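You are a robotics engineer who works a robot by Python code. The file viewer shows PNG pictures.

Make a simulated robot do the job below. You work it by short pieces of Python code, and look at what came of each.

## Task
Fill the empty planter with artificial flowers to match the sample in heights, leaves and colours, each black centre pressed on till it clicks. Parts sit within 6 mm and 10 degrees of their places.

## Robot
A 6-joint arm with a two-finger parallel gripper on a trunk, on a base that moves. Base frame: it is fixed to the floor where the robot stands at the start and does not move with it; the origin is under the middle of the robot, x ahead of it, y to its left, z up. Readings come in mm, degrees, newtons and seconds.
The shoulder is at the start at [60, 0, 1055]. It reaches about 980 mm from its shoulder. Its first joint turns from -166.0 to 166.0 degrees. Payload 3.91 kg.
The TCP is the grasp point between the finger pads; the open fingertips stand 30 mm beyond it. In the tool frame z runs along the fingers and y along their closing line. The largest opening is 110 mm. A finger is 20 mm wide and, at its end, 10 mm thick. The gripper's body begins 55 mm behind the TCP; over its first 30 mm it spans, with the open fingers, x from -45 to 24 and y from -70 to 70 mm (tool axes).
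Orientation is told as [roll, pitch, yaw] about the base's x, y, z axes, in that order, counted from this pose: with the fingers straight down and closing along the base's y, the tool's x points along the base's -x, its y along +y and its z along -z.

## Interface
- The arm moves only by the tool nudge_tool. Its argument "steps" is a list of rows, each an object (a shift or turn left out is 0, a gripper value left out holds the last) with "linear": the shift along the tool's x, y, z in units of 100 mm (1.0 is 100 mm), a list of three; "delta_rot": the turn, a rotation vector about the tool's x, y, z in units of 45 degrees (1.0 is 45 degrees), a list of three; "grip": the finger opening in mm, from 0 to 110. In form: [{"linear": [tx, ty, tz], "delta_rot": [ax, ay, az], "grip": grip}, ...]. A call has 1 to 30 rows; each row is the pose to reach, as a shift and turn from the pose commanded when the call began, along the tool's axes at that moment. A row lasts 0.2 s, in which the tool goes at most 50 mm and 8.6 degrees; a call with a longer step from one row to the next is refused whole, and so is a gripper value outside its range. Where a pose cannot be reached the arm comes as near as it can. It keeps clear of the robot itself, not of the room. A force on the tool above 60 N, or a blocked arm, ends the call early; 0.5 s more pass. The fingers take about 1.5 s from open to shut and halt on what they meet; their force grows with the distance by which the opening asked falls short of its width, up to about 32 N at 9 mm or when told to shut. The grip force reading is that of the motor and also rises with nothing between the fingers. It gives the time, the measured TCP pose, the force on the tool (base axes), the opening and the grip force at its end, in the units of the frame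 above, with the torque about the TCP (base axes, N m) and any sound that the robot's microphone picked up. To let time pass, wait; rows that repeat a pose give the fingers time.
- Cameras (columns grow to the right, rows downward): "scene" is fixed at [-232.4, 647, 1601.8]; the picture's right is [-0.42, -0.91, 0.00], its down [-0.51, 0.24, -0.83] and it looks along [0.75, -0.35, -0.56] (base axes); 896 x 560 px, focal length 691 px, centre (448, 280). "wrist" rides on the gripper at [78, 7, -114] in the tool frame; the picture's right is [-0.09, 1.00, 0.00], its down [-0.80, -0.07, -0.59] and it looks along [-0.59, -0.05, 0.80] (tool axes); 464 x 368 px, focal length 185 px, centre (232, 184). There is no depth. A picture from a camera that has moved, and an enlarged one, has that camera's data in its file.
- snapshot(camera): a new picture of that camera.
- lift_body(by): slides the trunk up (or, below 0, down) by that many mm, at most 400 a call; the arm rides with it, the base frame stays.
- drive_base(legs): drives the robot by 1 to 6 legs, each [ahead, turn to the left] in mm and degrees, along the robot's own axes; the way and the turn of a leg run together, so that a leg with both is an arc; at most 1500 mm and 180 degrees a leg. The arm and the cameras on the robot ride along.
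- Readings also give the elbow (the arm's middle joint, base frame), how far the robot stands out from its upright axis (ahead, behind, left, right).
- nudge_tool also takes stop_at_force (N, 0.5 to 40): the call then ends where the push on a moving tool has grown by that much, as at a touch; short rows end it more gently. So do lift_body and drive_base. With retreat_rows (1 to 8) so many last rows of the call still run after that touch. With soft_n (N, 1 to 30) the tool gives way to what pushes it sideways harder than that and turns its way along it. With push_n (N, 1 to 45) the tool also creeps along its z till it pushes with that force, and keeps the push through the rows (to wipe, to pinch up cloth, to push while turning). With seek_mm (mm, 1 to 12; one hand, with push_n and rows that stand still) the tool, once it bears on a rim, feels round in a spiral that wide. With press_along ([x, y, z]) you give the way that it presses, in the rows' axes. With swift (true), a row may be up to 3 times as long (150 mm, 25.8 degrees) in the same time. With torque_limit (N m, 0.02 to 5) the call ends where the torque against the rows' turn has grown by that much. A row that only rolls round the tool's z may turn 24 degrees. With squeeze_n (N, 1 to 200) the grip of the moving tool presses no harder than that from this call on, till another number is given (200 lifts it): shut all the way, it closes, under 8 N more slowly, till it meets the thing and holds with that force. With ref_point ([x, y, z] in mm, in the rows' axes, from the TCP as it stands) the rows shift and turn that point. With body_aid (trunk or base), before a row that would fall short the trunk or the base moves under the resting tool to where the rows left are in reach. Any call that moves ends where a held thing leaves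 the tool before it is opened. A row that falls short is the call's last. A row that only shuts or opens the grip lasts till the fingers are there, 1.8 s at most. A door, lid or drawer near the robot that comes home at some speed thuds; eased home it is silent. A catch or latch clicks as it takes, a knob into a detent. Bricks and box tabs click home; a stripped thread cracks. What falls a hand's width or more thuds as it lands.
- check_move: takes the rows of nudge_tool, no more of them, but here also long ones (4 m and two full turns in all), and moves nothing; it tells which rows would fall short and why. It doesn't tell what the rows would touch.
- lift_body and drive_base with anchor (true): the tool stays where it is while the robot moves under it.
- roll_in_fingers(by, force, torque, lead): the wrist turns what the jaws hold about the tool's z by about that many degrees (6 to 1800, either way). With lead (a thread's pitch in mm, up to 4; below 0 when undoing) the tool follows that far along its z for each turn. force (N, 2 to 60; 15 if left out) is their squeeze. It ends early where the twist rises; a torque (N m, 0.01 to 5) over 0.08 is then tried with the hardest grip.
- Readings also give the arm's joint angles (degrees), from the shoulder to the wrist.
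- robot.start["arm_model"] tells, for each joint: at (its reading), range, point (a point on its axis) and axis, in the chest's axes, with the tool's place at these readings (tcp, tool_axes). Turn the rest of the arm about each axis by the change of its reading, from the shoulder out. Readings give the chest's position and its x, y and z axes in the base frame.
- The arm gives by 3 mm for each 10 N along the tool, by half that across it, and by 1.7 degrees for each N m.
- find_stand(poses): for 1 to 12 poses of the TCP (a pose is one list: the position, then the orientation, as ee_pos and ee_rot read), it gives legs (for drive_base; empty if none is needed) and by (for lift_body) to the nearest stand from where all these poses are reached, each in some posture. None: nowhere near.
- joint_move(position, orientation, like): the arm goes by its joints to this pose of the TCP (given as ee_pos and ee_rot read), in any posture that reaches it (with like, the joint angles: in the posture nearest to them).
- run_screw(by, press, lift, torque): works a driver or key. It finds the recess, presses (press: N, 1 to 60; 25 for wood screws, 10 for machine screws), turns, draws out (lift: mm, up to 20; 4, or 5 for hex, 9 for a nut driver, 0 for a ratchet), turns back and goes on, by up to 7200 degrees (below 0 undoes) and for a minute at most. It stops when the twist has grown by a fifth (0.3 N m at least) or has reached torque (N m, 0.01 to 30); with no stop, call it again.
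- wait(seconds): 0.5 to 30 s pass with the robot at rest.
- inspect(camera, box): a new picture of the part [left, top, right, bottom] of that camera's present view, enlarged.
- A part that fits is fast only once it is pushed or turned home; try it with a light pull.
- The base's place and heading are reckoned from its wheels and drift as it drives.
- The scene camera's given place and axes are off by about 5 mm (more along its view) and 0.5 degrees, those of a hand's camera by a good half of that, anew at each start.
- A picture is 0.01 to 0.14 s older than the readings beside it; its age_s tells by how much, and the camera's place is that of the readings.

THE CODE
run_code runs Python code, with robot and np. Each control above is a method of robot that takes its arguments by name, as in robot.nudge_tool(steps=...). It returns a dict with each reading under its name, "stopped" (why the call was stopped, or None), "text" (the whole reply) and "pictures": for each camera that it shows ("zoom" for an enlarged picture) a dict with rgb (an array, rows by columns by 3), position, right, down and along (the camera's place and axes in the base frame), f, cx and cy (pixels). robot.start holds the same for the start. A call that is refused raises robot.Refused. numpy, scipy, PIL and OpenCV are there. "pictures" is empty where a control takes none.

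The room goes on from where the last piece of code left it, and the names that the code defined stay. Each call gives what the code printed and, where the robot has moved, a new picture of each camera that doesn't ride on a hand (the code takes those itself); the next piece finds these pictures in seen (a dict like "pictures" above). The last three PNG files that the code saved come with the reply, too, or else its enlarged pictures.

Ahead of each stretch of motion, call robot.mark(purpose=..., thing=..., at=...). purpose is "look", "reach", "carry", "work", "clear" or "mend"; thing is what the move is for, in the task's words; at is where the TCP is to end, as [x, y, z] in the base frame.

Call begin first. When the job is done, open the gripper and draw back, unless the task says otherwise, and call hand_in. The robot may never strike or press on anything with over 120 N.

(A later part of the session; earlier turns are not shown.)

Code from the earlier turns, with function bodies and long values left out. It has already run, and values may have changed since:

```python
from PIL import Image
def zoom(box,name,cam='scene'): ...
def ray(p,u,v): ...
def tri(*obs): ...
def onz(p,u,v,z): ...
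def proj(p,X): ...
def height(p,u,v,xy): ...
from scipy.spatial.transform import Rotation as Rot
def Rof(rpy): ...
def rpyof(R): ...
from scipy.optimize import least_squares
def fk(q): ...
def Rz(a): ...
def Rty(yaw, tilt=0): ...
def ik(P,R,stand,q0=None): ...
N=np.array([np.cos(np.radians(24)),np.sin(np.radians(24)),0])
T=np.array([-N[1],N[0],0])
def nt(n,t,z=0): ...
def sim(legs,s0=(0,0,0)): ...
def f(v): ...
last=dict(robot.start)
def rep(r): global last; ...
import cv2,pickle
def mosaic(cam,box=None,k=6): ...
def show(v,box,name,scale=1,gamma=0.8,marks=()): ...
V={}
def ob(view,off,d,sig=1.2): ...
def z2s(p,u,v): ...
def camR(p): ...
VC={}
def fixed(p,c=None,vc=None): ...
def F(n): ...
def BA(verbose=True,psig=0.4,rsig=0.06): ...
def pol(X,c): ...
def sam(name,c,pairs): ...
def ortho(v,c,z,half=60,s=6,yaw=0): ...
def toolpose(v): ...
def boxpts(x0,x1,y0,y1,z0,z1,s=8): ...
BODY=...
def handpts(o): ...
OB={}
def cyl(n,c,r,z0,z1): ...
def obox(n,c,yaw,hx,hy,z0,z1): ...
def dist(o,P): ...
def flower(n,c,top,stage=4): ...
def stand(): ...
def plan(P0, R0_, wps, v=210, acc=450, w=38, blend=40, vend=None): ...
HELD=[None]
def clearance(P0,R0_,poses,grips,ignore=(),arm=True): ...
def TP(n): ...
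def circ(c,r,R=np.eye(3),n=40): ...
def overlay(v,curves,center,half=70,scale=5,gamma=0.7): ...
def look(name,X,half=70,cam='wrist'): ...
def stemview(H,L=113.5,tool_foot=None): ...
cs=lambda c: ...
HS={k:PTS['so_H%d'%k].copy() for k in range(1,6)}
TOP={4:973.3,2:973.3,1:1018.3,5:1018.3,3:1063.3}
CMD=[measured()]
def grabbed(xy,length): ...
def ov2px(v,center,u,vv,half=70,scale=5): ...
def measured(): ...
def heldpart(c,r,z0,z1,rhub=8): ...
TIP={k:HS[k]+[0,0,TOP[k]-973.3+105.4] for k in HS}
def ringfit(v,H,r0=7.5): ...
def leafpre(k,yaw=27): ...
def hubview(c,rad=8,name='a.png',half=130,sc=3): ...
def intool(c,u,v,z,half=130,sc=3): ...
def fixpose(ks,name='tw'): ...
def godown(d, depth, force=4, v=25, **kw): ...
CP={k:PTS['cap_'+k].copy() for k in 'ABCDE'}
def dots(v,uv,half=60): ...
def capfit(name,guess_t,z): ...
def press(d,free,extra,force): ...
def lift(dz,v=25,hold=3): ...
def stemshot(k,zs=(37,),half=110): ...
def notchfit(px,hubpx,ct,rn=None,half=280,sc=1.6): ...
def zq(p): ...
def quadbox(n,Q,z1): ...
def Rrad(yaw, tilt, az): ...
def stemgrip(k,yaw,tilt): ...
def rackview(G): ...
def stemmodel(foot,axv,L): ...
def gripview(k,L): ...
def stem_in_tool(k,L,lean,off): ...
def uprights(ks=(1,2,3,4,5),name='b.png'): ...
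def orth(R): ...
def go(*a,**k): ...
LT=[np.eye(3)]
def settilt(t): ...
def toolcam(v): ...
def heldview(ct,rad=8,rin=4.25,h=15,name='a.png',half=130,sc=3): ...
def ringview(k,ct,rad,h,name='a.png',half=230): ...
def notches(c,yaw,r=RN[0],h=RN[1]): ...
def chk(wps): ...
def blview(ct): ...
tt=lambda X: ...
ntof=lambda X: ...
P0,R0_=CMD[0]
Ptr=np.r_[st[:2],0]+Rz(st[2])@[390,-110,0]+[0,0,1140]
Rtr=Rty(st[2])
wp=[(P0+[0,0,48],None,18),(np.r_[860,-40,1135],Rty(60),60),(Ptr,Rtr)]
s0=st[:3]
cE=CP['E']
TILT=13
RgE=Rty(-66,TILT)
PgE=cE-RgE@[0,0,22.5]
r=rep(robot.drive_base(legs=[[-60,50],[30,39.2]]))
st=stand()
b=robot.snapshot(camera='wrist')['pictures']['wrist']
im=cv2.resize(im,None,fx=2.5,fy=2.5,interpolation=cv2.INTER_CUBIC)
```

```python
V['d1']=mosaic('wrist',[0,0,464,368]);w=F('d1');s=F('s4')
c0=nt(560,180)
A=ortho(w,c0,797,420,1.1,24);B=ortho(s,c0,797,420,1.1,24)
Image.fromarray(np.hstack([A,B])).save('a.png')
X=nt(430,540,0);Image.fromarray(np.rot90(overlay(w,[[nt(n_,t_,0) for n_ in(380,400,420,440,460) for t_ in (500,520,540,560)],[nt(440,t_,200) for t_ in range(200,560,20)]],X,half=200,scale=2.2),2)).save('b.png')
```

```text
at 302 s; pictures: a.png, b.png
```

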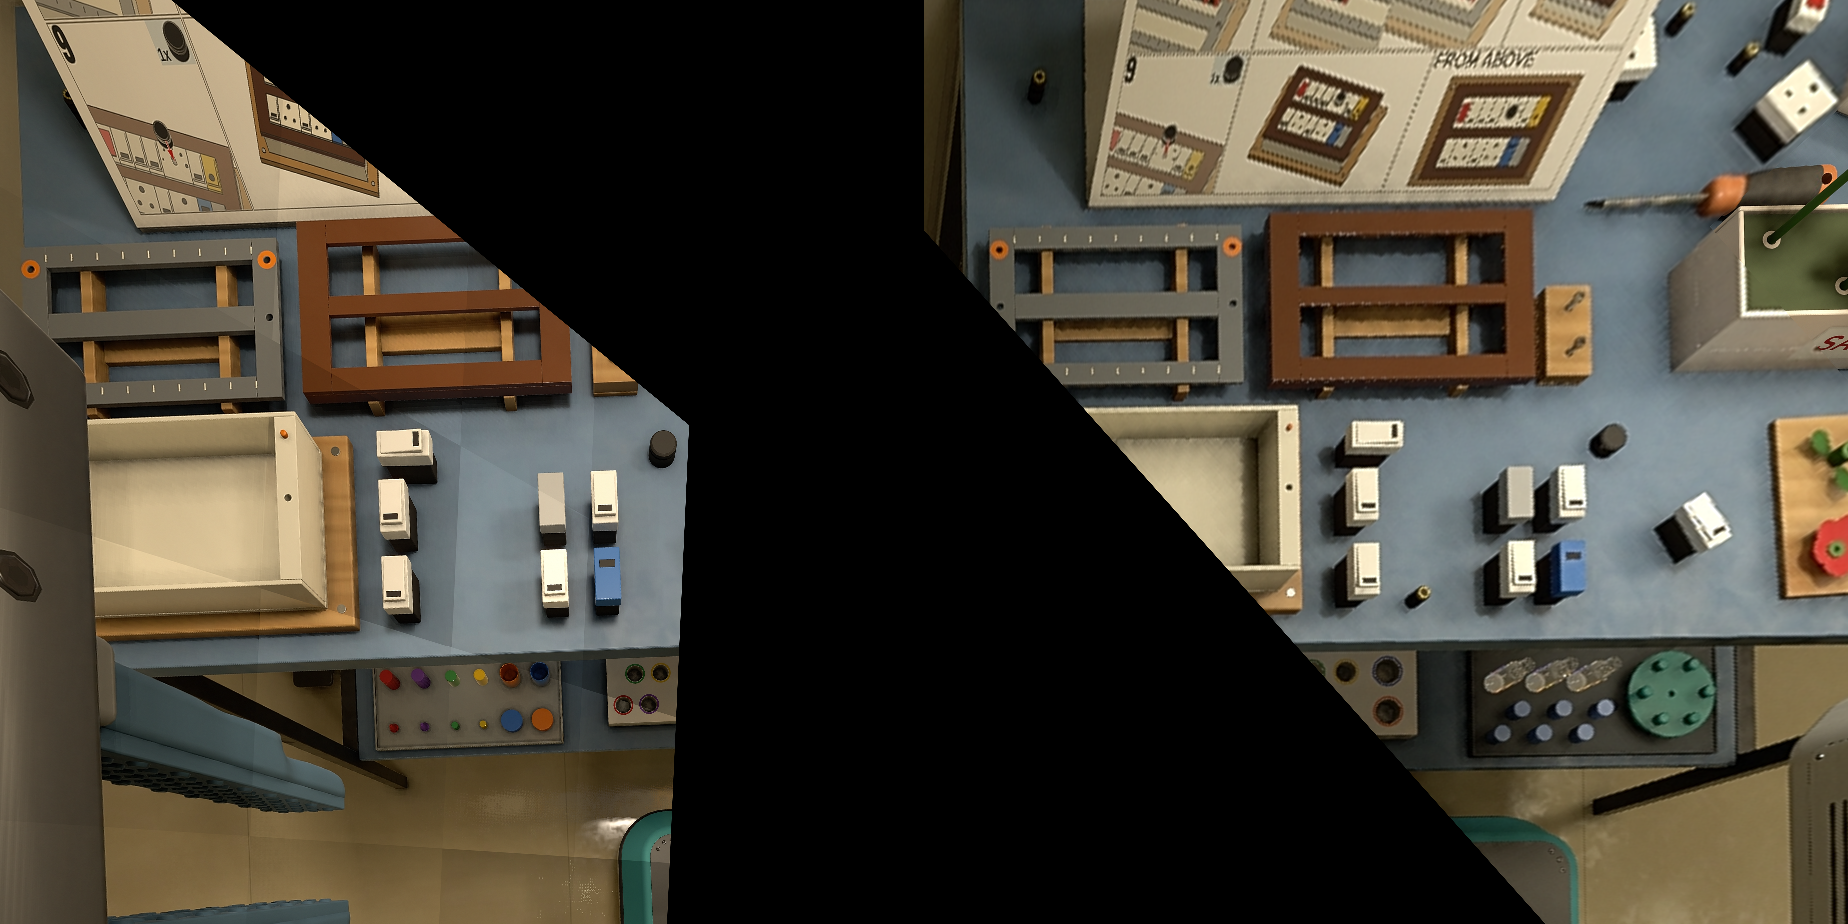

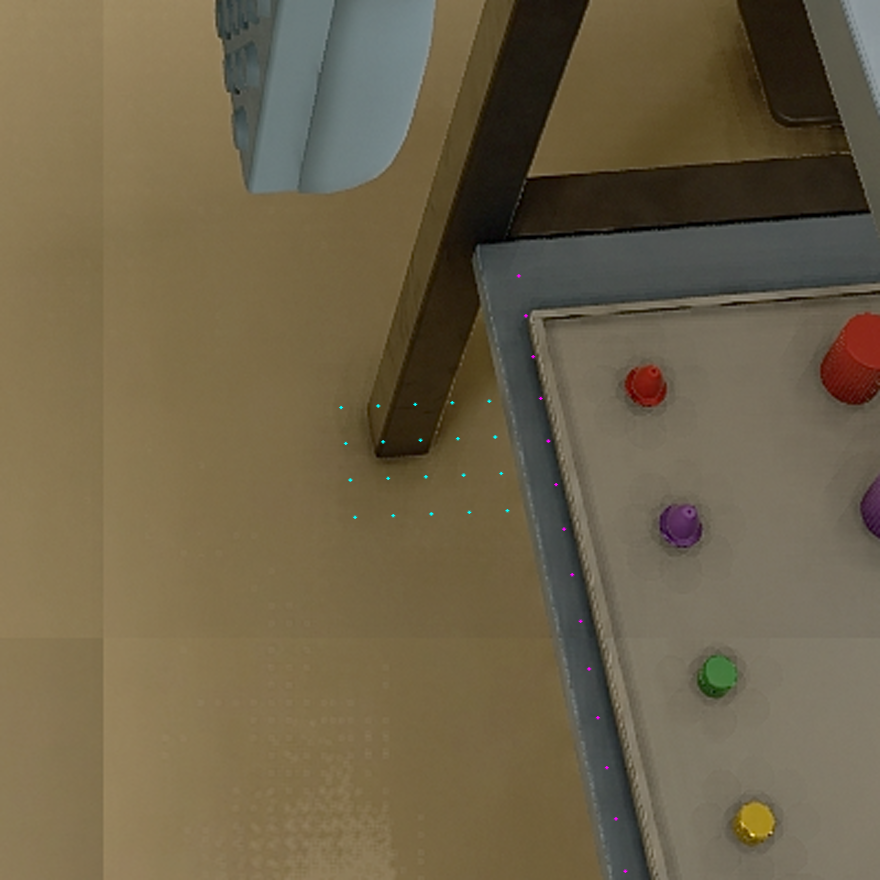

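```python
def o2w(c,z,half,s_,yaw,u,v):
    Rr=Rz(yaw);return np.array([c[0],c[1],z])+(-(v/s_-half))*Rr[:,0]+(-(u/s_-half))*Rr[:,1]
def movecam(p,x):   # camera given in odometry -> world frame; x=(dx,dy,dtheta about the origin)
    q=dict(p);Rr=Rz(x[2]);q['position']=Rr@np.array(p['position'])+[x[0],x[1],0]
    for k in('right','down','along'): q[k]=Rr@np.array(p[k])
    return q
def drift(w,s,pairs,x0=(0,0,0)):
    def f(x):
        wq=movecam(w,x);r=[]
        for pw,ps,z in pairs:
            if z is None:
                o1,d1=ray(wq,*pw);o2,d2=ray(s,*ps);n_=np.cross(d1,d2);r.append((o1-o2)@n_/np.linalg.norm(n_))
            else: r+=list((onz(wq,*pw,z)-onz(s,*ps,z))[:2])
        return np.array(r)
    o=least_squares(f,x0,loss='soft_l1');print('drift',o.x.round(2),'res',o.fun.round(1));return o.x
pp=[((137,227),(162,207),796),((30,269),(75,250),None),((267,260),(308,246),None),((269,317),(309,303),None),((288,497),(365,487),None),((284,434),(365,427),None),((341,609),(367,592),None),((607,563),(648,553),None),((662,443),(687,437),None),((554,588),(599,574),None)]
pairs=[(proj(w,o2w(c0,797,420,1.1,24,*a)),proj(s,o2w(c0,797,420,1.1,24,*b)),z) for a,b,z in pp]
DR=drift(w,s,pairs)
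def wstand(DR):
    st=stand();p_=Rz(DR[2])@[st[0],st[1],0]+[DR[0],DR[1],0];return (p_[0],p_[1],st[2]+DR[2])
sw=wstand(DR);print(sw,ntof(np.r_[sw[:2],0]))
wq=movecam(w,DR)
for u,v,z in[(376,457,0),(428,454,0),(474,246,200),(608,878,200)]: print(ntof(onz(wq,*ov2px(w,X,880-u,880-v,200,2.2),z)))
```

```text
drift [12.5 -4.2 -1.1] res [ 1.   0.3  0.8  0.4  0.  -0.5 -0.2  0.3  0.2 -2.6  2.2]
(np.float64(201.10144174926438), np.float64(-202.65816660095902), np.float64(115.18335054181757)) [ 101.3 -266.9    0. ]
[415.2 515.2   0. ]
[443.  515.1   0. ]
[442.  538.9 200. ]
[447.6 260.4 200. ]
at 302 s; pictures: none, as the robot has not moved
```

```python
legs=[[610,4],[30,-95.2]]
o=sim(legs,sw);print([ (np.round([o[i,:2]@N[:2],o[i,:2]@T[:2],o[i,2]]).tolist(),round(o[i-39:i+1,3].max())) for i in range(39,len(o),40)])
r=rep(robot.drive_base(legs=legs));print(r['text'])
sw=wstand(DR);print(sw,ntof(np.r_[sw[:2],0]))
V['d2']=mosaic('wrist',[0,0,464,368]);w=F('d2');s=F('s4')
c0=nt(680,250)
A=ortho(w,c0,797,360,1.3,24);B=ortho(s,c0,797,360,1.3,24)
Image.fromarray(np.hstack([A,B])).save('a.png')
im=robot.snapshot(camera='wrist')['pictures']['wrist']['rgb'];Image.fromarray(np.rot90(cv2.resize(im,None,fx=2,fy=2,interpolation=cv2.INTER_CUBIC),2)).save('b.png')
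```

```text
[([67.0, 342.0, 119.0], 368), ([85.0, 362.0, 24.0], 401)]
t 310.7 pos [309.9, 435.8, 1139.4] rot [0.0, -0.1, 24.0] F [0.2, -0.4, -0.8] M [-0.01, -0.01, -0.02] open 24.8 gf 0.1 | stopped: None
clock: 310.7
ee_pos: [309.9, 435.8, 1139.4]
ee_rot: [0.0, -0.1, 24.0]
force: [0.2, -0.4, -0.8]
torque: [-0.01, -0.01, -0.02]
opening: 24.8
grip_force: 0.1
joint angles: [18.6, 3.0, 0.0, 132.1, 0.0, 44.8, -18.7]
elbow: [18.6, 410.1, 1582.2]
trunk travel left (down, up): [-608.0, 2.0]
robot x, y, heading: [-90.1, 381.8, 24.0]
stands out: [445.0, 260.0, 263.0, 263.0]
chest position: [-91.0, 378.7, 1181.9]
chest axes: [[0.9139, 0.406, -0.0001], [-0.406, 0.9139, 0.0001], [0.0001, -0.0001, 1.0]]
(np.float64(-71.06838396654787), np.float64(376.2558131661773), np.float64(22.883350541817578)) [ 88.1 372.6   0. ]
at 311 s; pictures: scene, a.png, b.png
```

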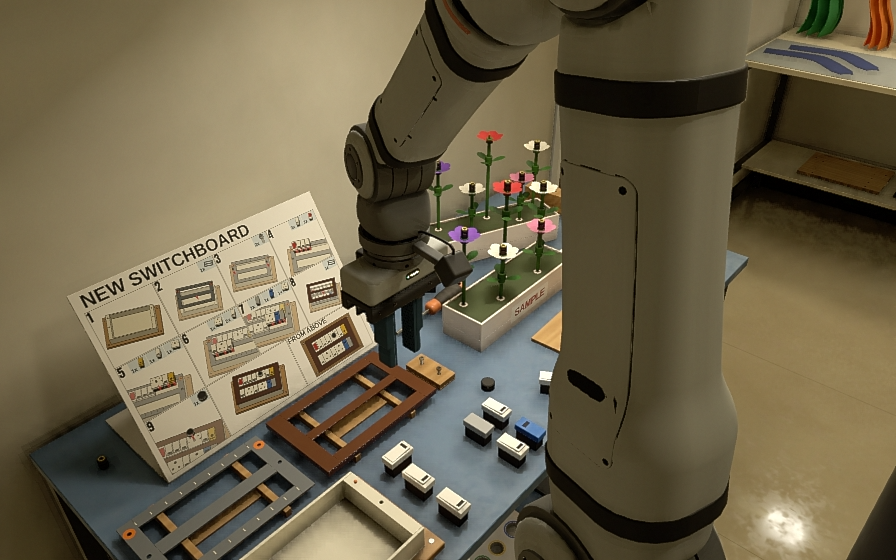

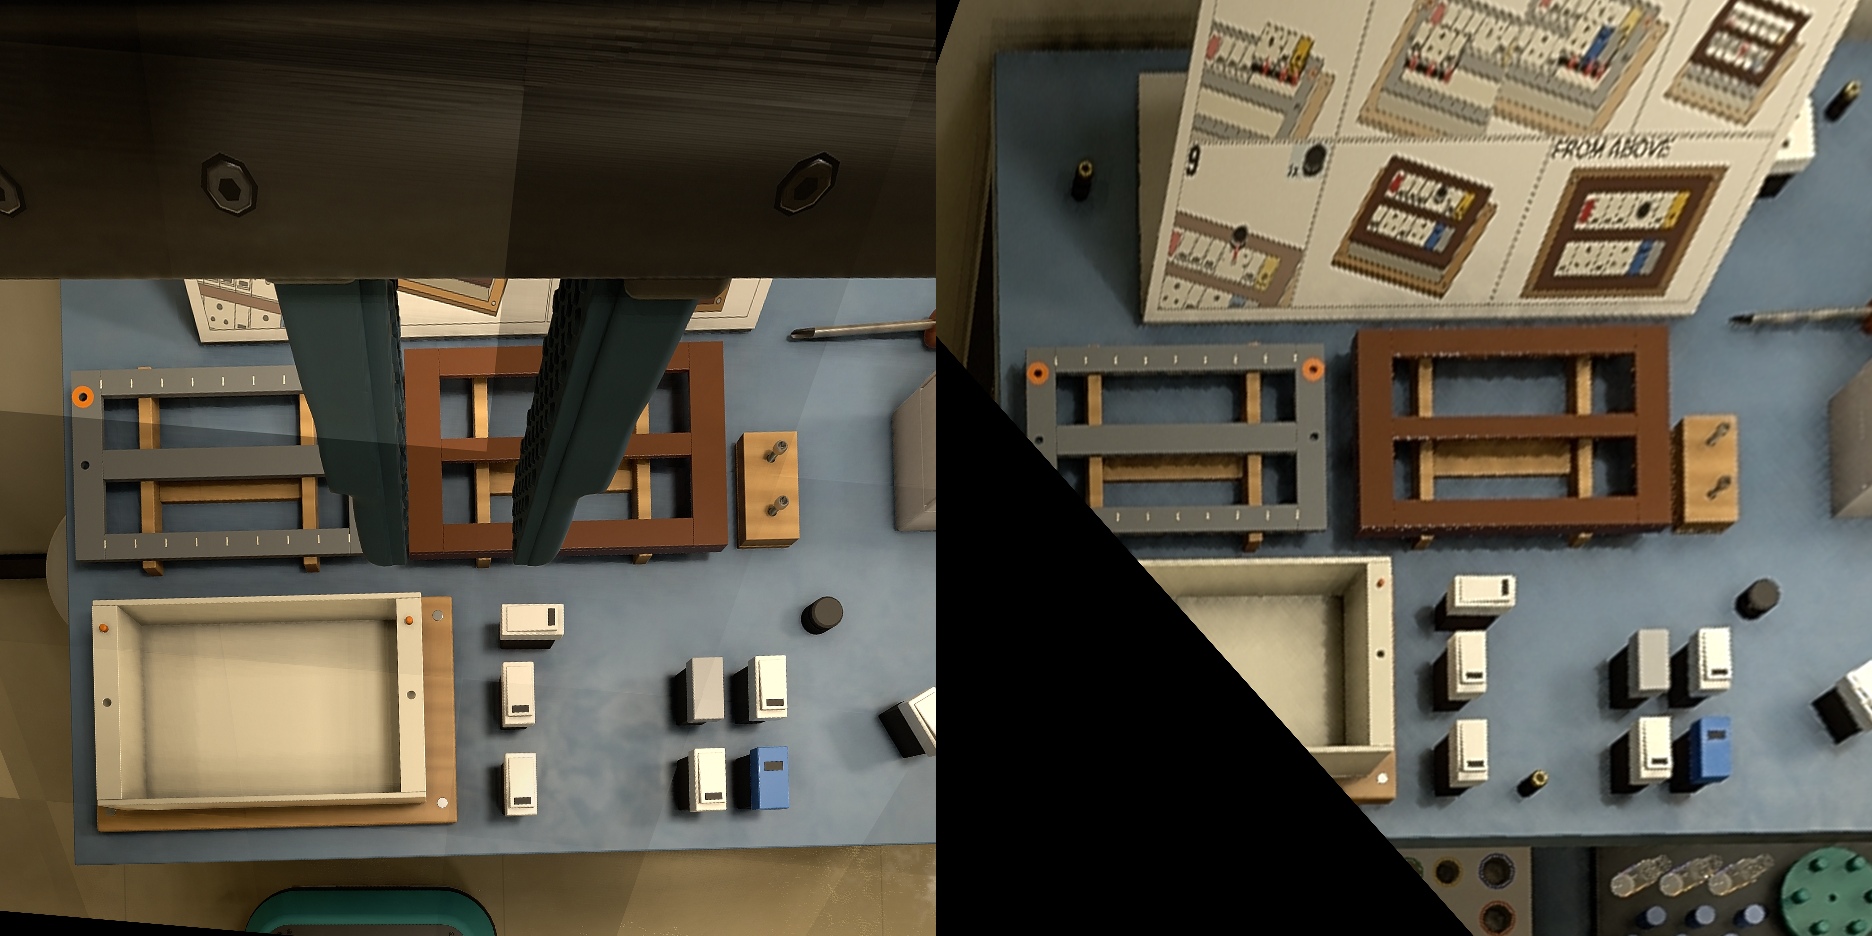

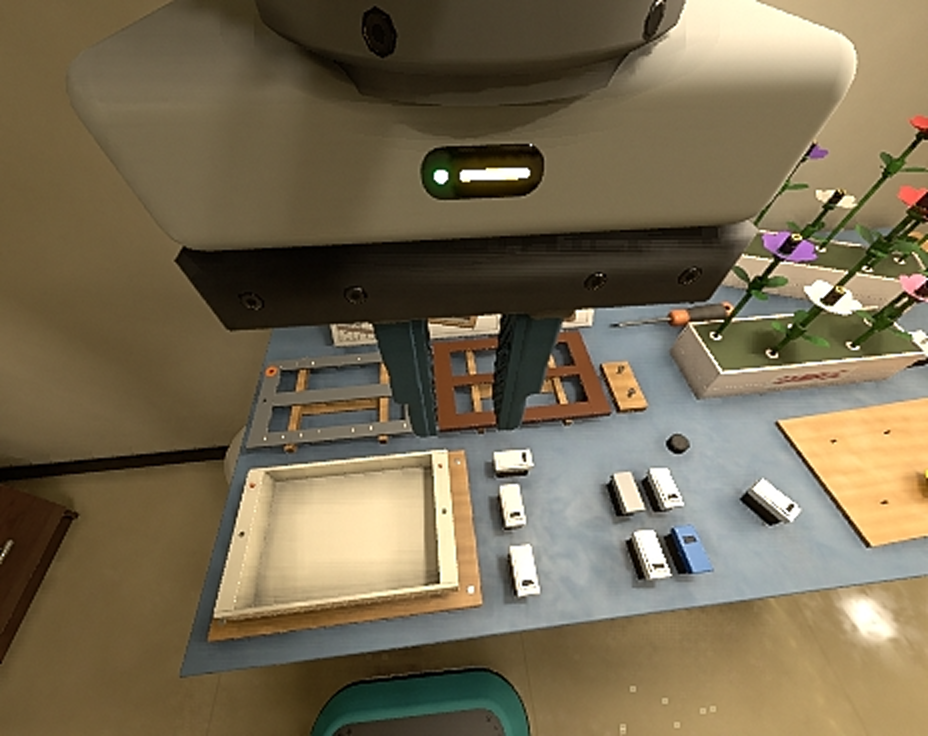

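```python
pp=[((201,343),(207,323),796),((753,330),(757,316),796),((83,397),(102,373),None),((85,465),(103,439),None),((409,621),(444,583),None),((411,695),(445,654),None),((442,803),(446,778),None),((774,766),(781,735),None),((713,792),(724,760),None),((826,612),(828,594),None)]
pairs=[(proj(w,o2w(c0,797,360,1.3,24,*a)),proj(s,o2w(c0,797,360,1.3,24,*b)),z) for a,b,z in pp]
DR=drift(w,s,pairs);sw=wstand(DR);print(sw,ntof(np.r_[sw[:2],0]))
wq=movecam(w,DR)
for a,b,z in pairs: print(ntof(tri((wq,*a),(s,*b))[0]))
print('edge',[ntof(onz(wq,*proj(w,o2w(c0,797,360,1.3,24,*a)),796)) for a in[(76,864),(930,842)]])
```

```text
drift [ 6.7 11.3 -0.8] res [ 0.2  2.8  0.   0.5 -0.8 -0.2  0.5  0.1  0.6  1.  -0.6  0.9]
(np.float64(-79.26130576690838), np.float64(391.204421634365), np.float64(23.233577220231787)) [ 86.7 389.6   0. ]
[789.8 451.4 799.6]
[796.1  28.5 798. ]
[739.3 534.5 813.2]
[689.1 533.8 813.3]
[556.6 294.2 847.8]
[505.9 293.4 847.6]
[435.7 272.4 808.2]
[456.9  35.9 829.8]
[438.5  79.1 830.2]
[574.8 -16.8 809.1]
edge [array([393.4, 554.7, 796. ]), array([ 401.6, -103.8,  796. ])]
at 311 s; pictures: none, as the robot has not moved
```

```python
r=rep(robot.drive_base(legs=[[45,0]]))
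sw=wstand(DR);print(sw,ntof(np.r_[sw[:2],0]))
print(robot.snapshot(camera='scene')['pictures']['scene']['position'])
```

```text
t 312.0 pos [351.5, 451.0, 1139.2] rot [0.0, -0.1, 23.6] F [0.3, 0.8, -0.2] M [0.0, -0.02, 0.01] open 24.8 gf 0.1 | stopped: None
(np.float64(-36.32970478305147), np.float64(408.2316832158084), np.float64(23.133577220231786)) [132.9 387.7   0. ]
[-232.4  647.  1601.8]
at 312 s; pictures: scene
```

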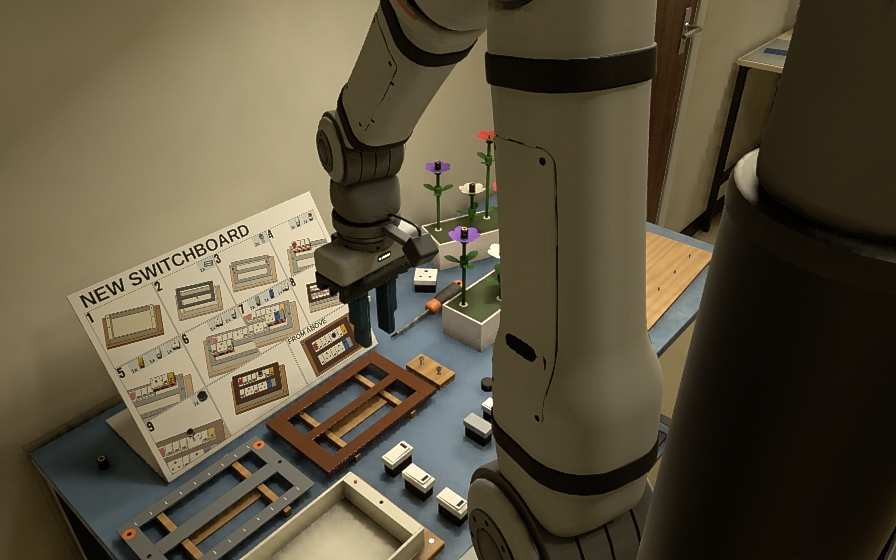

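```python
DRF=[DR.copy()]
def p2w(P): return Rz(DRF[0][2])@np.array(P,float)+[DRF[0][0],DRF[0][1],0]
def w2o(P): return (Rz(DRF[0][2]).T@(np.array(P,float)-[DRF[0][0],DRF[0][1],0])).round(0).tolist()
_mosaic0=mosaic
def mosaic(cam,box=None,k=6):
    v=_mosaic0(cam,box,k);return movecam(v,DRF[0]) if cam=='wrist' else v
def look(name,X,half=70,cam='wrist'):
    b=robot.snapshot(camera=cam)['pictures'][cam];b=dict(b,cam=cam)
    if cam=='wrist': b=movecam(b,DRF[0])
    q=fixed(b)
    U=np.array([proj(q,x) for x in np.atleast_2d(X)]);h=half/6
    box=[max(0,U[:,0].min()-h),max(0,U[:,1].min()-h),U[:,0].max()+h,U[:,1].max()+h]
    tw,th=b['rgb'].shape[1]/6-2,b['rgb'].shape[0]/6-2
    if box[2]-box[0]<tw: m=(box[0]+box[2])/2;box[0]=max(0,m-tw/2+.01);box[2]=box[0]+tw-.02
    if box[3]-box[1]<th: m=(box[1]+box[3])/2;box[1]=max(0,m-th/2+.01);box[3]=box[1]+th-.02
    V[name]=mosaic(cam,box);VC.pop(name,None);return F(name)
def measured():
    b=movecam(robot.snapshot(camera='wrist')['pictures']['wrist'],DRF[0]);P,R=toolpose(b)
    R2=Rz(DRF[0][2])@Rof(last['ee_rot']);R=Rot.from_rotvec(0.3*Rot.from_matrix(R2@R.T).as_rotvec()).as_matrix()@R
    return 0.55*P+0.45*(p2w(last['ee_pos'])+[0,0,0.5]),R
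def stand():
    c=p2w(last['chest position']);return (c[0],c[1],last['robot x, y, heading'][2]+DRF[0][2],c[2])
CMD[0]=measured();print(ntof(CMD[0][0]),stand())
obox('box',nt(505,415),24.5,95,150,790,850);obox('frames',nt(690,300),24.5,85,260,790,825)
RgE=Rty(-65.5,TILT);PgE=cE-RgE@[0,0,22.5];print(ntof(PgE))
pre=PgE-RgE@[0,0,24]
wp=[(nt(700,500,1125),Rty(-35,8),90),(nt(885,545,1010),RgE,60),(pre-RgE@[0,0,40],RgE,20),(pre,RgE)]
go(wp,dry=True);chk(wp+[(PgE,RgE)])
```

```text
[ 519.   269.3 1139.6] (np.float64(-36.32970478305147), np.float64(408.2316832158084), np.float64(23.133577220231786), np.float64(1183.2))
[892.8 503.9 835. ]
rows 20 clear [('sign:3', 22), ('sign:4', 23), ('sign:5', 23), ('sign:6', 23), ('sign:7', 23)] ik err 0.0 elbow 50..132 j6 -16..111
every row is in reach
at 312 s; pictures: scene
```

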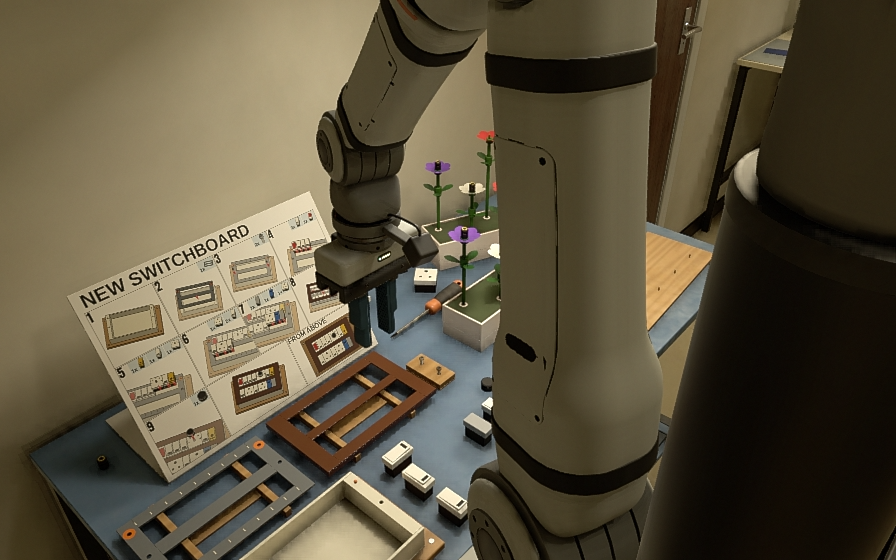

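```python
robot.mark(purpose='reach',thing='black centre',at=w2o(PgE))
r=go(wp,grip=24,hold=1,v=190)
settilt(TILT)
w=look('tw',[cE],half=130);s=look('ts',[cE,cE+[0,0,100]],cam='scene',half=200)
P,R=measured();Rl=R@LT[0].T;g=Rl.T@(cE-P);print('pred in level frame',g,np.round(Rl,3))
a=overlay(w,[circ(cE,4.07)],cE,half=130,scale=3)
b=overlay(s,[circ(cE,4.07),[P+R@x for x in boxpts(-10,10,12,22,29.9,30,5)],[P+R@x for x in boxpts(-10,10,-22,-12,29.9,30,5)]],cE+[0,0,60],half=300,scale=1.3)
Image.fromarray(np.hstack([a[:780],b[:780]])).save('a.png')
```

```text
rows 22 clear [('sign:3', 22), ('sign:4', 23), ('sign:5', 23), ('sign:6', 23), ('sign:7', 23)] ik err 0.0 elbow 50..132 j6 -16..111
t 316.6 pos [590.2, 824.3, 858.8] rot [0.1, -13.1, -64.8] F [-0.7, -0.5, -0.2] M [-0.01, 0.01, 0.02] open 24.8 gf 0.0 | stopped: None
 cam-based [608.09 827.94 859.25] err [-0.35 -0.48  0.9 ] rot err [-0.06 -0.11 -0.06] M-cmd [-0.23 -0.31  0.59]
pred in level frame [-10.1   0.5  46.2] [[-0.4  0.9  0. ]
 [ 0.9  0.4 -0. ]
 [-0.   0.  -1. ]]
at 317 s; pictures: scene, a.png
```

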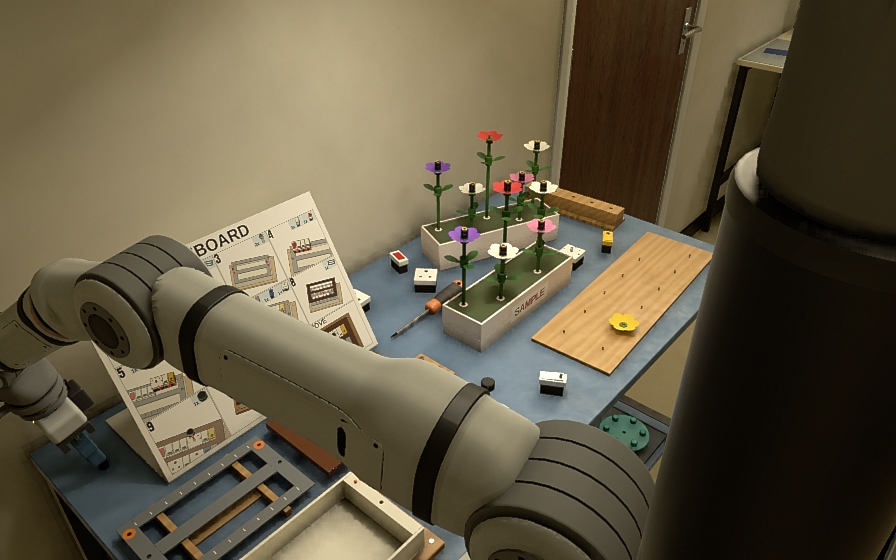

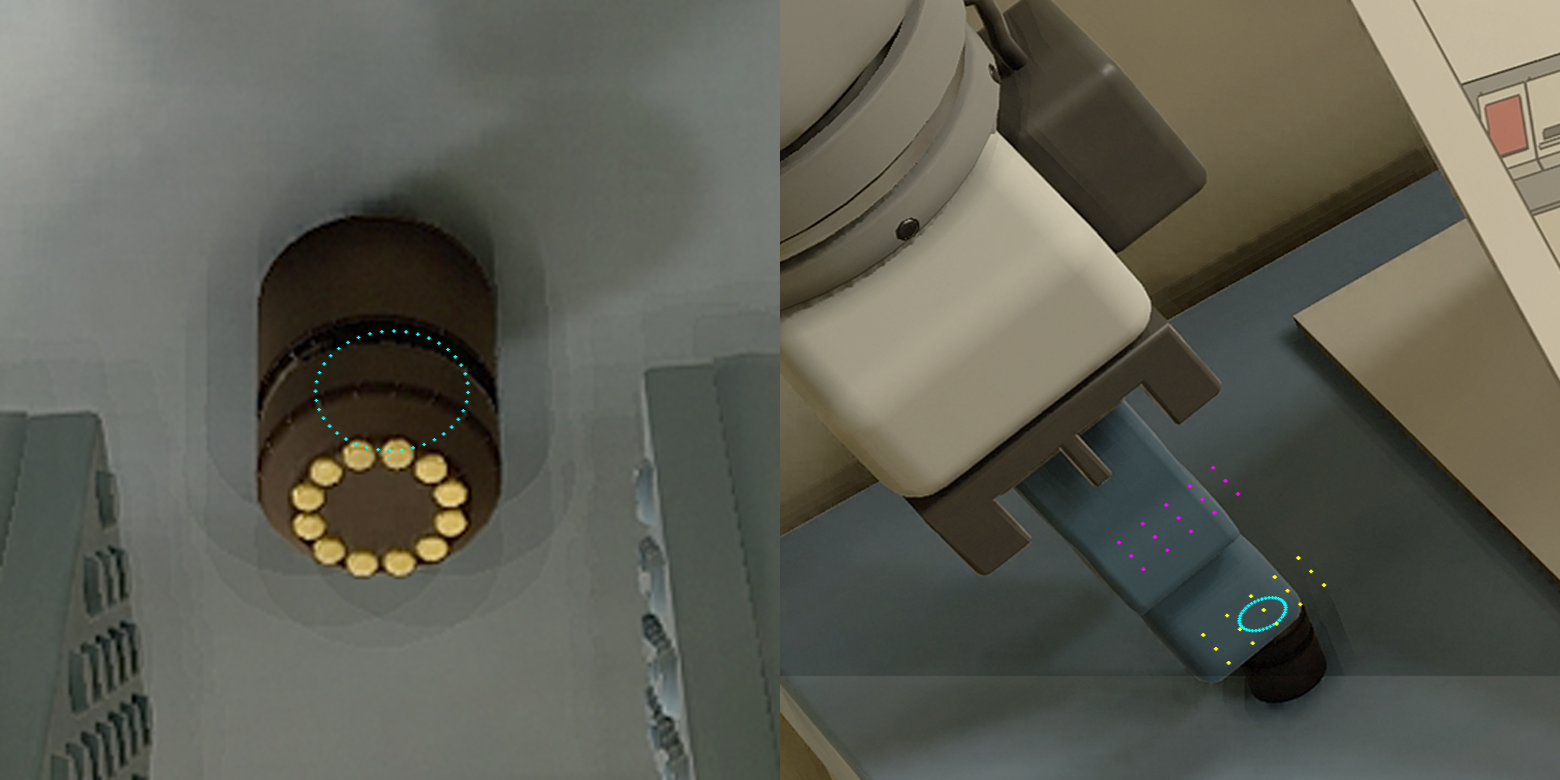

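```python
tc=toolcam(V['tw']);g2=onz(tc,*ov2px(F('tw'),cE,379,509,130,3),46.2)
c1,r1=capfit('tw',g2,46.2)
cam=tc['position'];c2=cam+(c1-cam)*4.065/r1;print(c1,c2)
```

```text
dots 12 centre [-18.53, -1.19] r 4.085 res 0.07
[-18.5  -1.2  46.2] [-17.9  -1.2  45.5]
at 317 s; pictures: none, as the robot has not moved
```

```python
ctE=np.array([-3.15,-0.15,22.55])
d=Rl@(np.array([-18.3,-1.2,45.9])-ctE);P0,R0_=CMD[0];print(d)
r=go([(P0+[d[0]*.85,d[1]*.85,d[2]*.55],None,6),(P0+d,None)],check=False,v=50,alpha=0,hold=1)
P,R=measured();w=look('tw',[P+R@LT[0].T@ctE],half=130);tc=toolcam(V['tw'])
c1,r1=capfit('tw',ctE,ctE[2]);print(tc['position']+(c1-tc['position'])*4.065/r1)
Image.fromarray(overlay(tc,[circ(ctE,4.07),circ(ctE+[0,0,18],6.5)],ctE,half=130,scale=3)).save('a.png')
```

```text
[  5.4 -14.3 -23.3]
t 317.8 pos [596.5, 810.5, 836.2] rot [0.1, -13.1, -64.8] F [-0.4, -0.6, 0.1] M [-0.01, -0.01, 0.0] open 24.8 gf 0.0 | stopped: None
 cam-based [613.56 813.42 836.01] err [-0.12 -0.58  0.67] rot err [ 0.03 -0.07  0.02] M-cmd [-0.12 -0.58  0.67]
dots 12 centre [-3.0, -0.5] r 4.088 res 0.05
[-2.4 -0.5 21.9]
at 318 s; pictures: scene, a.png
```

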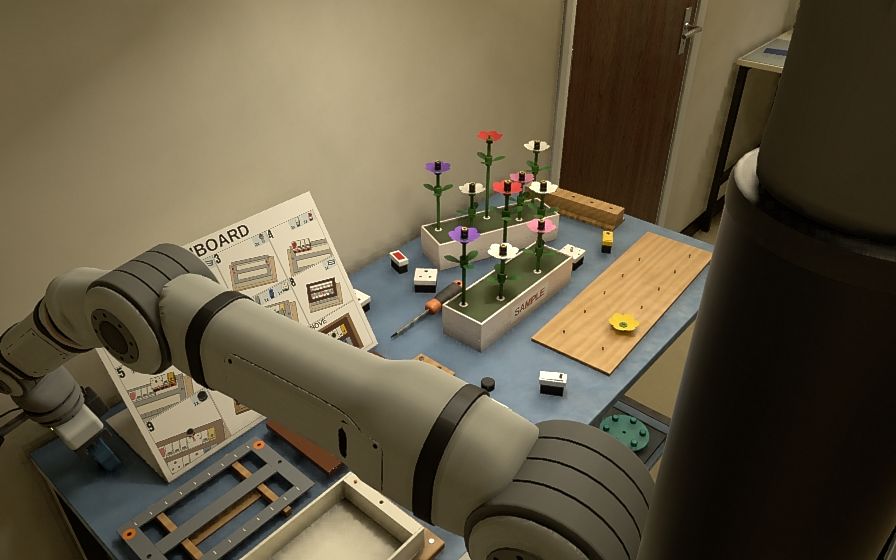

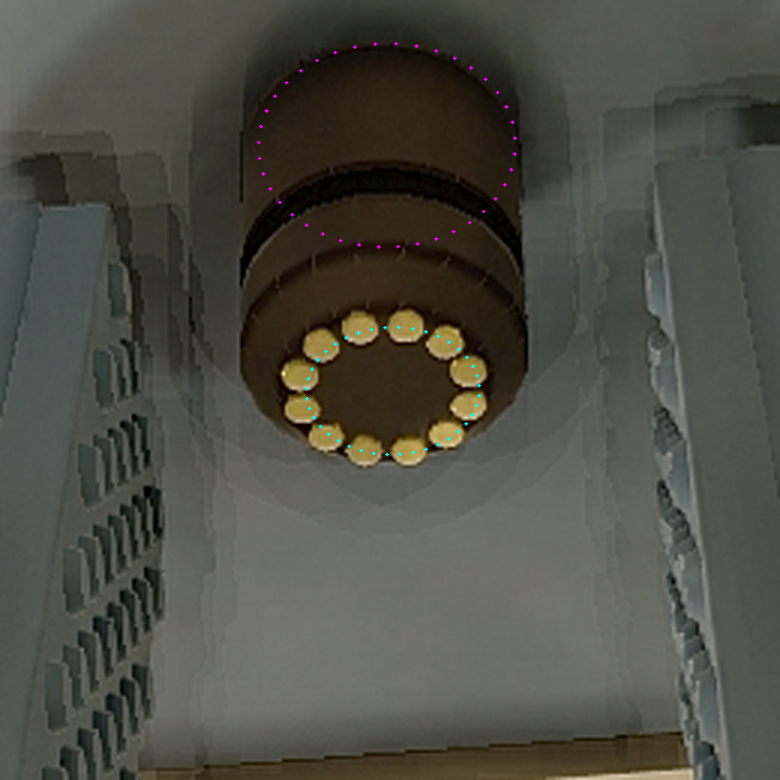

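```python
r=go([],endgrip=0,squeeze_n=12)
P,R=measured();w=look('tw',[P+R@LT[0].T@ctE],half=130);tc=toolcam(V['tw'])
c1,r1=capfit('tw',ctE,ctE[2]);print(tc['position']+(c1-tc['position'])*4.065/r1)
Image.fromarray(overlay(tc,[circ(c1,4.07),circ(c1+[0,0,17],6.7)],ctE,half=130,scale=3)).save('a.png')
HELD[0]=np.vstack([circ(c1+[0,0,18],7,n=12),circ(c1,7,n=12)])@LT[0]
P0,R0_=CMD[0];st=stand()
Ptr=np.r_[st[:2],0]+Rz(st[2])@[400,0,0]+[0,0,1150];Rtr=Rty(st[2],TILT)
wp=[(P0-R0_@[0,0,70],None,25),(nt(880,548,1020),R0_,60),(nt(700,510,1140),Rty(-35,TILT),90),(Ptr,Rtr)]
go(wp,dry=True,ignore=('table',));chk(wp)
```

```text
t 319.6 pos [597.8, 811.1, 836.3] rot [0.1, -13.1, -64.8] F [0.2, 0.1, 1.0] M [0.04, 0.0, 0.02] open 13.3 gf 9.7 | stopped: None
 cam-based [613.93 813.6  836.42] err [ 0.26 -0.4   1.07] rot err [ 0.01 -0.08  0.02] M-cmd [ 0.26 -0.4   1.07]
  ['mean force: [-0.13, 0.06, 0.09]']
dots 12 centre [-3.04, -0.35] r 4.107 res 0.05
[-1.9 -0.3 21.4]
rows 21 clear [('sign:3', 8), ('sign:4', 8), ('sign:5', 8), ('sign:6', 8), ('sign:7', 8)] ik err 0.0 elbow 50..140 j6 -0..111
every row is in reach
at 320 s; pictures: scene, a.png
```

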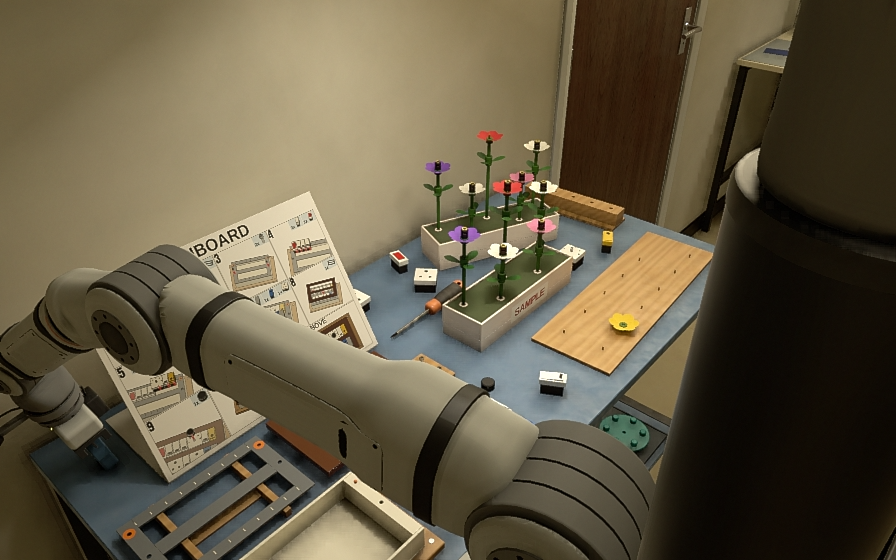

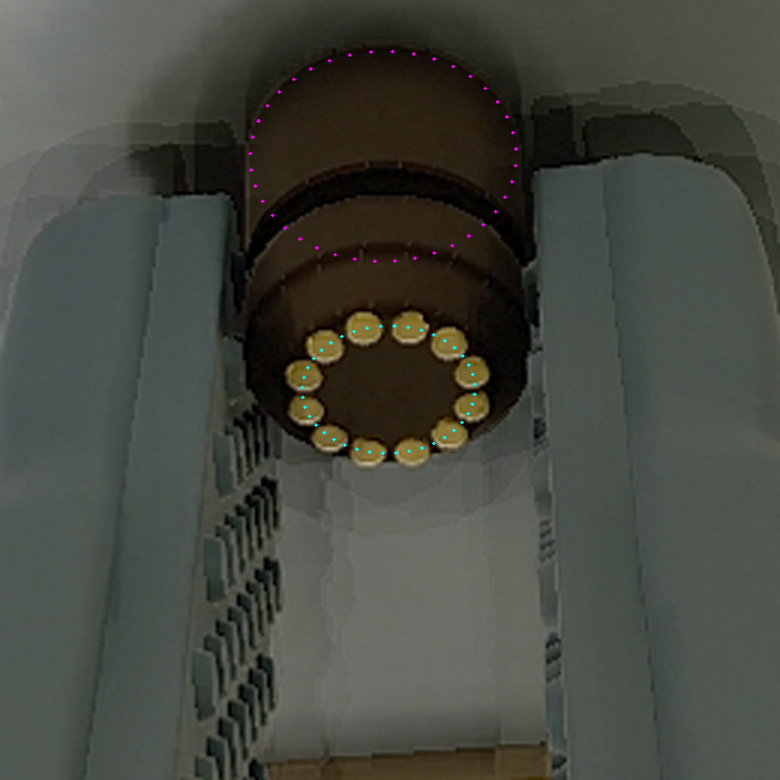

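```python
ctE=c1.copy()
Rp=Rty(66,TILT);Pp=TIP[3]+[0,0,4]-Rp@LT[0].T@(ctE+[0,0,17.5])
robot.mark(purpose='carry',thing='black centre',at=w2o(Pp-[0,0,13]))
r=go(wp,ignore=('table',),v=190)
P,R=measured();w=look('tw',[P+R@LT[0].T@ctE],half=130);c2,r2=capfit('tw',ctE,ctE[2])
sw=wstand(DRF[0]);legs=[[-70,-25],[0,-64.5],[660,0],[35,90]]
o=sim(legs,sw);print([ (np.round([o[i,:2]@N[:2],o[i,:2]@T[:2],o[i,2]]).tolist(),round(o[i-39:i+1,3].max())) for i in range(39,len(o),40)])
print(ik(Pp,Rp,(*o[-1,:3],1183))[:2])
```

```text
rows 21 clear [('sign:3', 8), ('sign:4', 8), ('sign:5', 8), ('sign:6', 8), ('sign:7', 9)] ik err 0.0 elbow 50..140 j6 -0..111
t 324.2 pos [315.9, 556.9, 1149.7] rot [0.0, -13.3, 23.6] F [-0.8, 0.4, 0.4] M [-0.01, 0.0, 0.0] open 13.3 gf 9.2 | stopped: None
 cam-based [ 329.91  564.85 1150.34] err [-1.1  -0.44  0.34] rot err [ 0.13 -0.26 -0.26] M-cmd [-0.72 -0.28  0.22]
dots 4 centre [-2.22, -0.56] r 3.384 res 0.05
[([81.0, 411.0, -3.0], 413), ([81.0, 411.0, -67.0], 409), ([68.0, -249.0, -67.0], 347), ([90.0, -272.0, 23.0], 403)]
(array([ 11. ,  55.4,   0. ,  53. ,  11.7,  64.4, -58.5]), np.float64(5.73289106823342e-13))
at 324 s; pictures: scene, 1406_zoom.png
```

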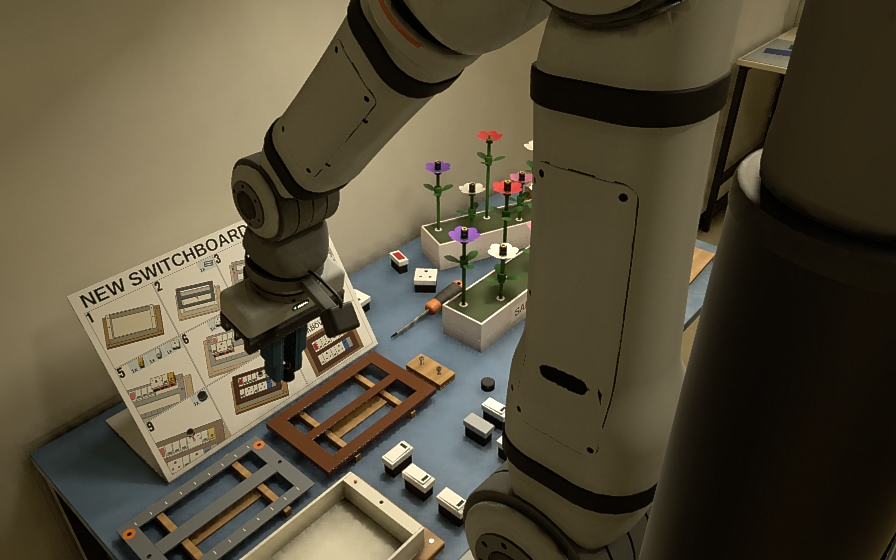

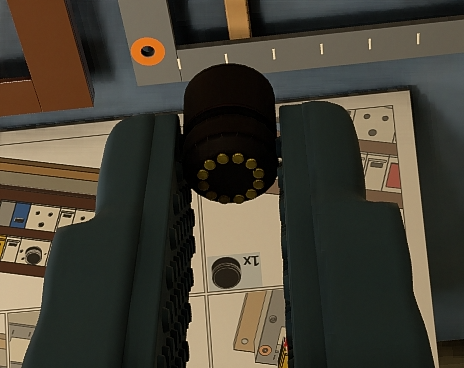

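```python
sw=stand()[:3];legs=[[-62,-8],[0,-81.2],[650,0],[35,90]]
o=sim(legs,sw);print([ (np.round([o[i,:2]@N[:2],o[i,:2]@T[:2],o[i,2]]).tolist(),round(o[i-39:i+1,3].max())) for i in range(39,len(o),40)])
r=rep(robot.drive_base(legs=legs));print(r['text'])
print(stand(),ntof(np.r_[stand()[:2],0]))
V['d3']=mosaic('wrist',[0,0,464,368]);V['s5']=mosaic('scene',[380,100,760,420]);w=F('d3');s=F('s5')
c0=nt(680,-330)
A=ortho(w,c0,803,340,1.4,24);B=ortho(s,c0,803,340,1.4,24)
Image.fromarray(np.hstack([A,B])).save('a.png')
```

```text
[([71.0, 393.0, 15.0], 394), ([71.0, 393.0, -66.0], 399), ([70.0, -257.0, -66.0], 334), ([92.0, -279.0, 24.0], 405)]
t 337.5 pos [545.1, -71.3, 1150.9] rot [0.0, -13.2, 24.3] F [-0.7, 0.2, -0.8] M [0.0, 0.02, -0.03] open 13.3 gf 9.3 | stopped: None
clock: 337.5
ee_pos: [545.1, -71.3, 1150.9]
ee_rot: [0.0, -13.2, 24.3]
force: [-0.7, 0.2, -0.8]
torque: [0.0, 0.02, -0.03]
opening: 13.3
grip_force: 9.3
joint angles: [-0.3, -4.8, 0.0, 139.8, 0.2, 31.8, -0.2]
elbow: [237.0, -207.6, 1582.6]
trunk travel left (down, up): [-608.0, 2.0]
robot x, y, heading: [182.8, -235.6, 23.9]
stands out: [430.0, 260.0, 263.0, 263.0]
chest position: [179.9, -235.0, 1183.2]
chest axes: [[0.9132, 0.4075, 0.0], [-0.4075, 0.9132, -0.0002], [-0.0001, 0.0002, 1.0]]
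(np.float64(183.40548285854155), np.float64(-226.0642865901757), np.float64(23.133577220231786), np.float64(1183.2)) [  75.6 -281.1    0. ]
at 338 s; pictures: scene, a.png
```

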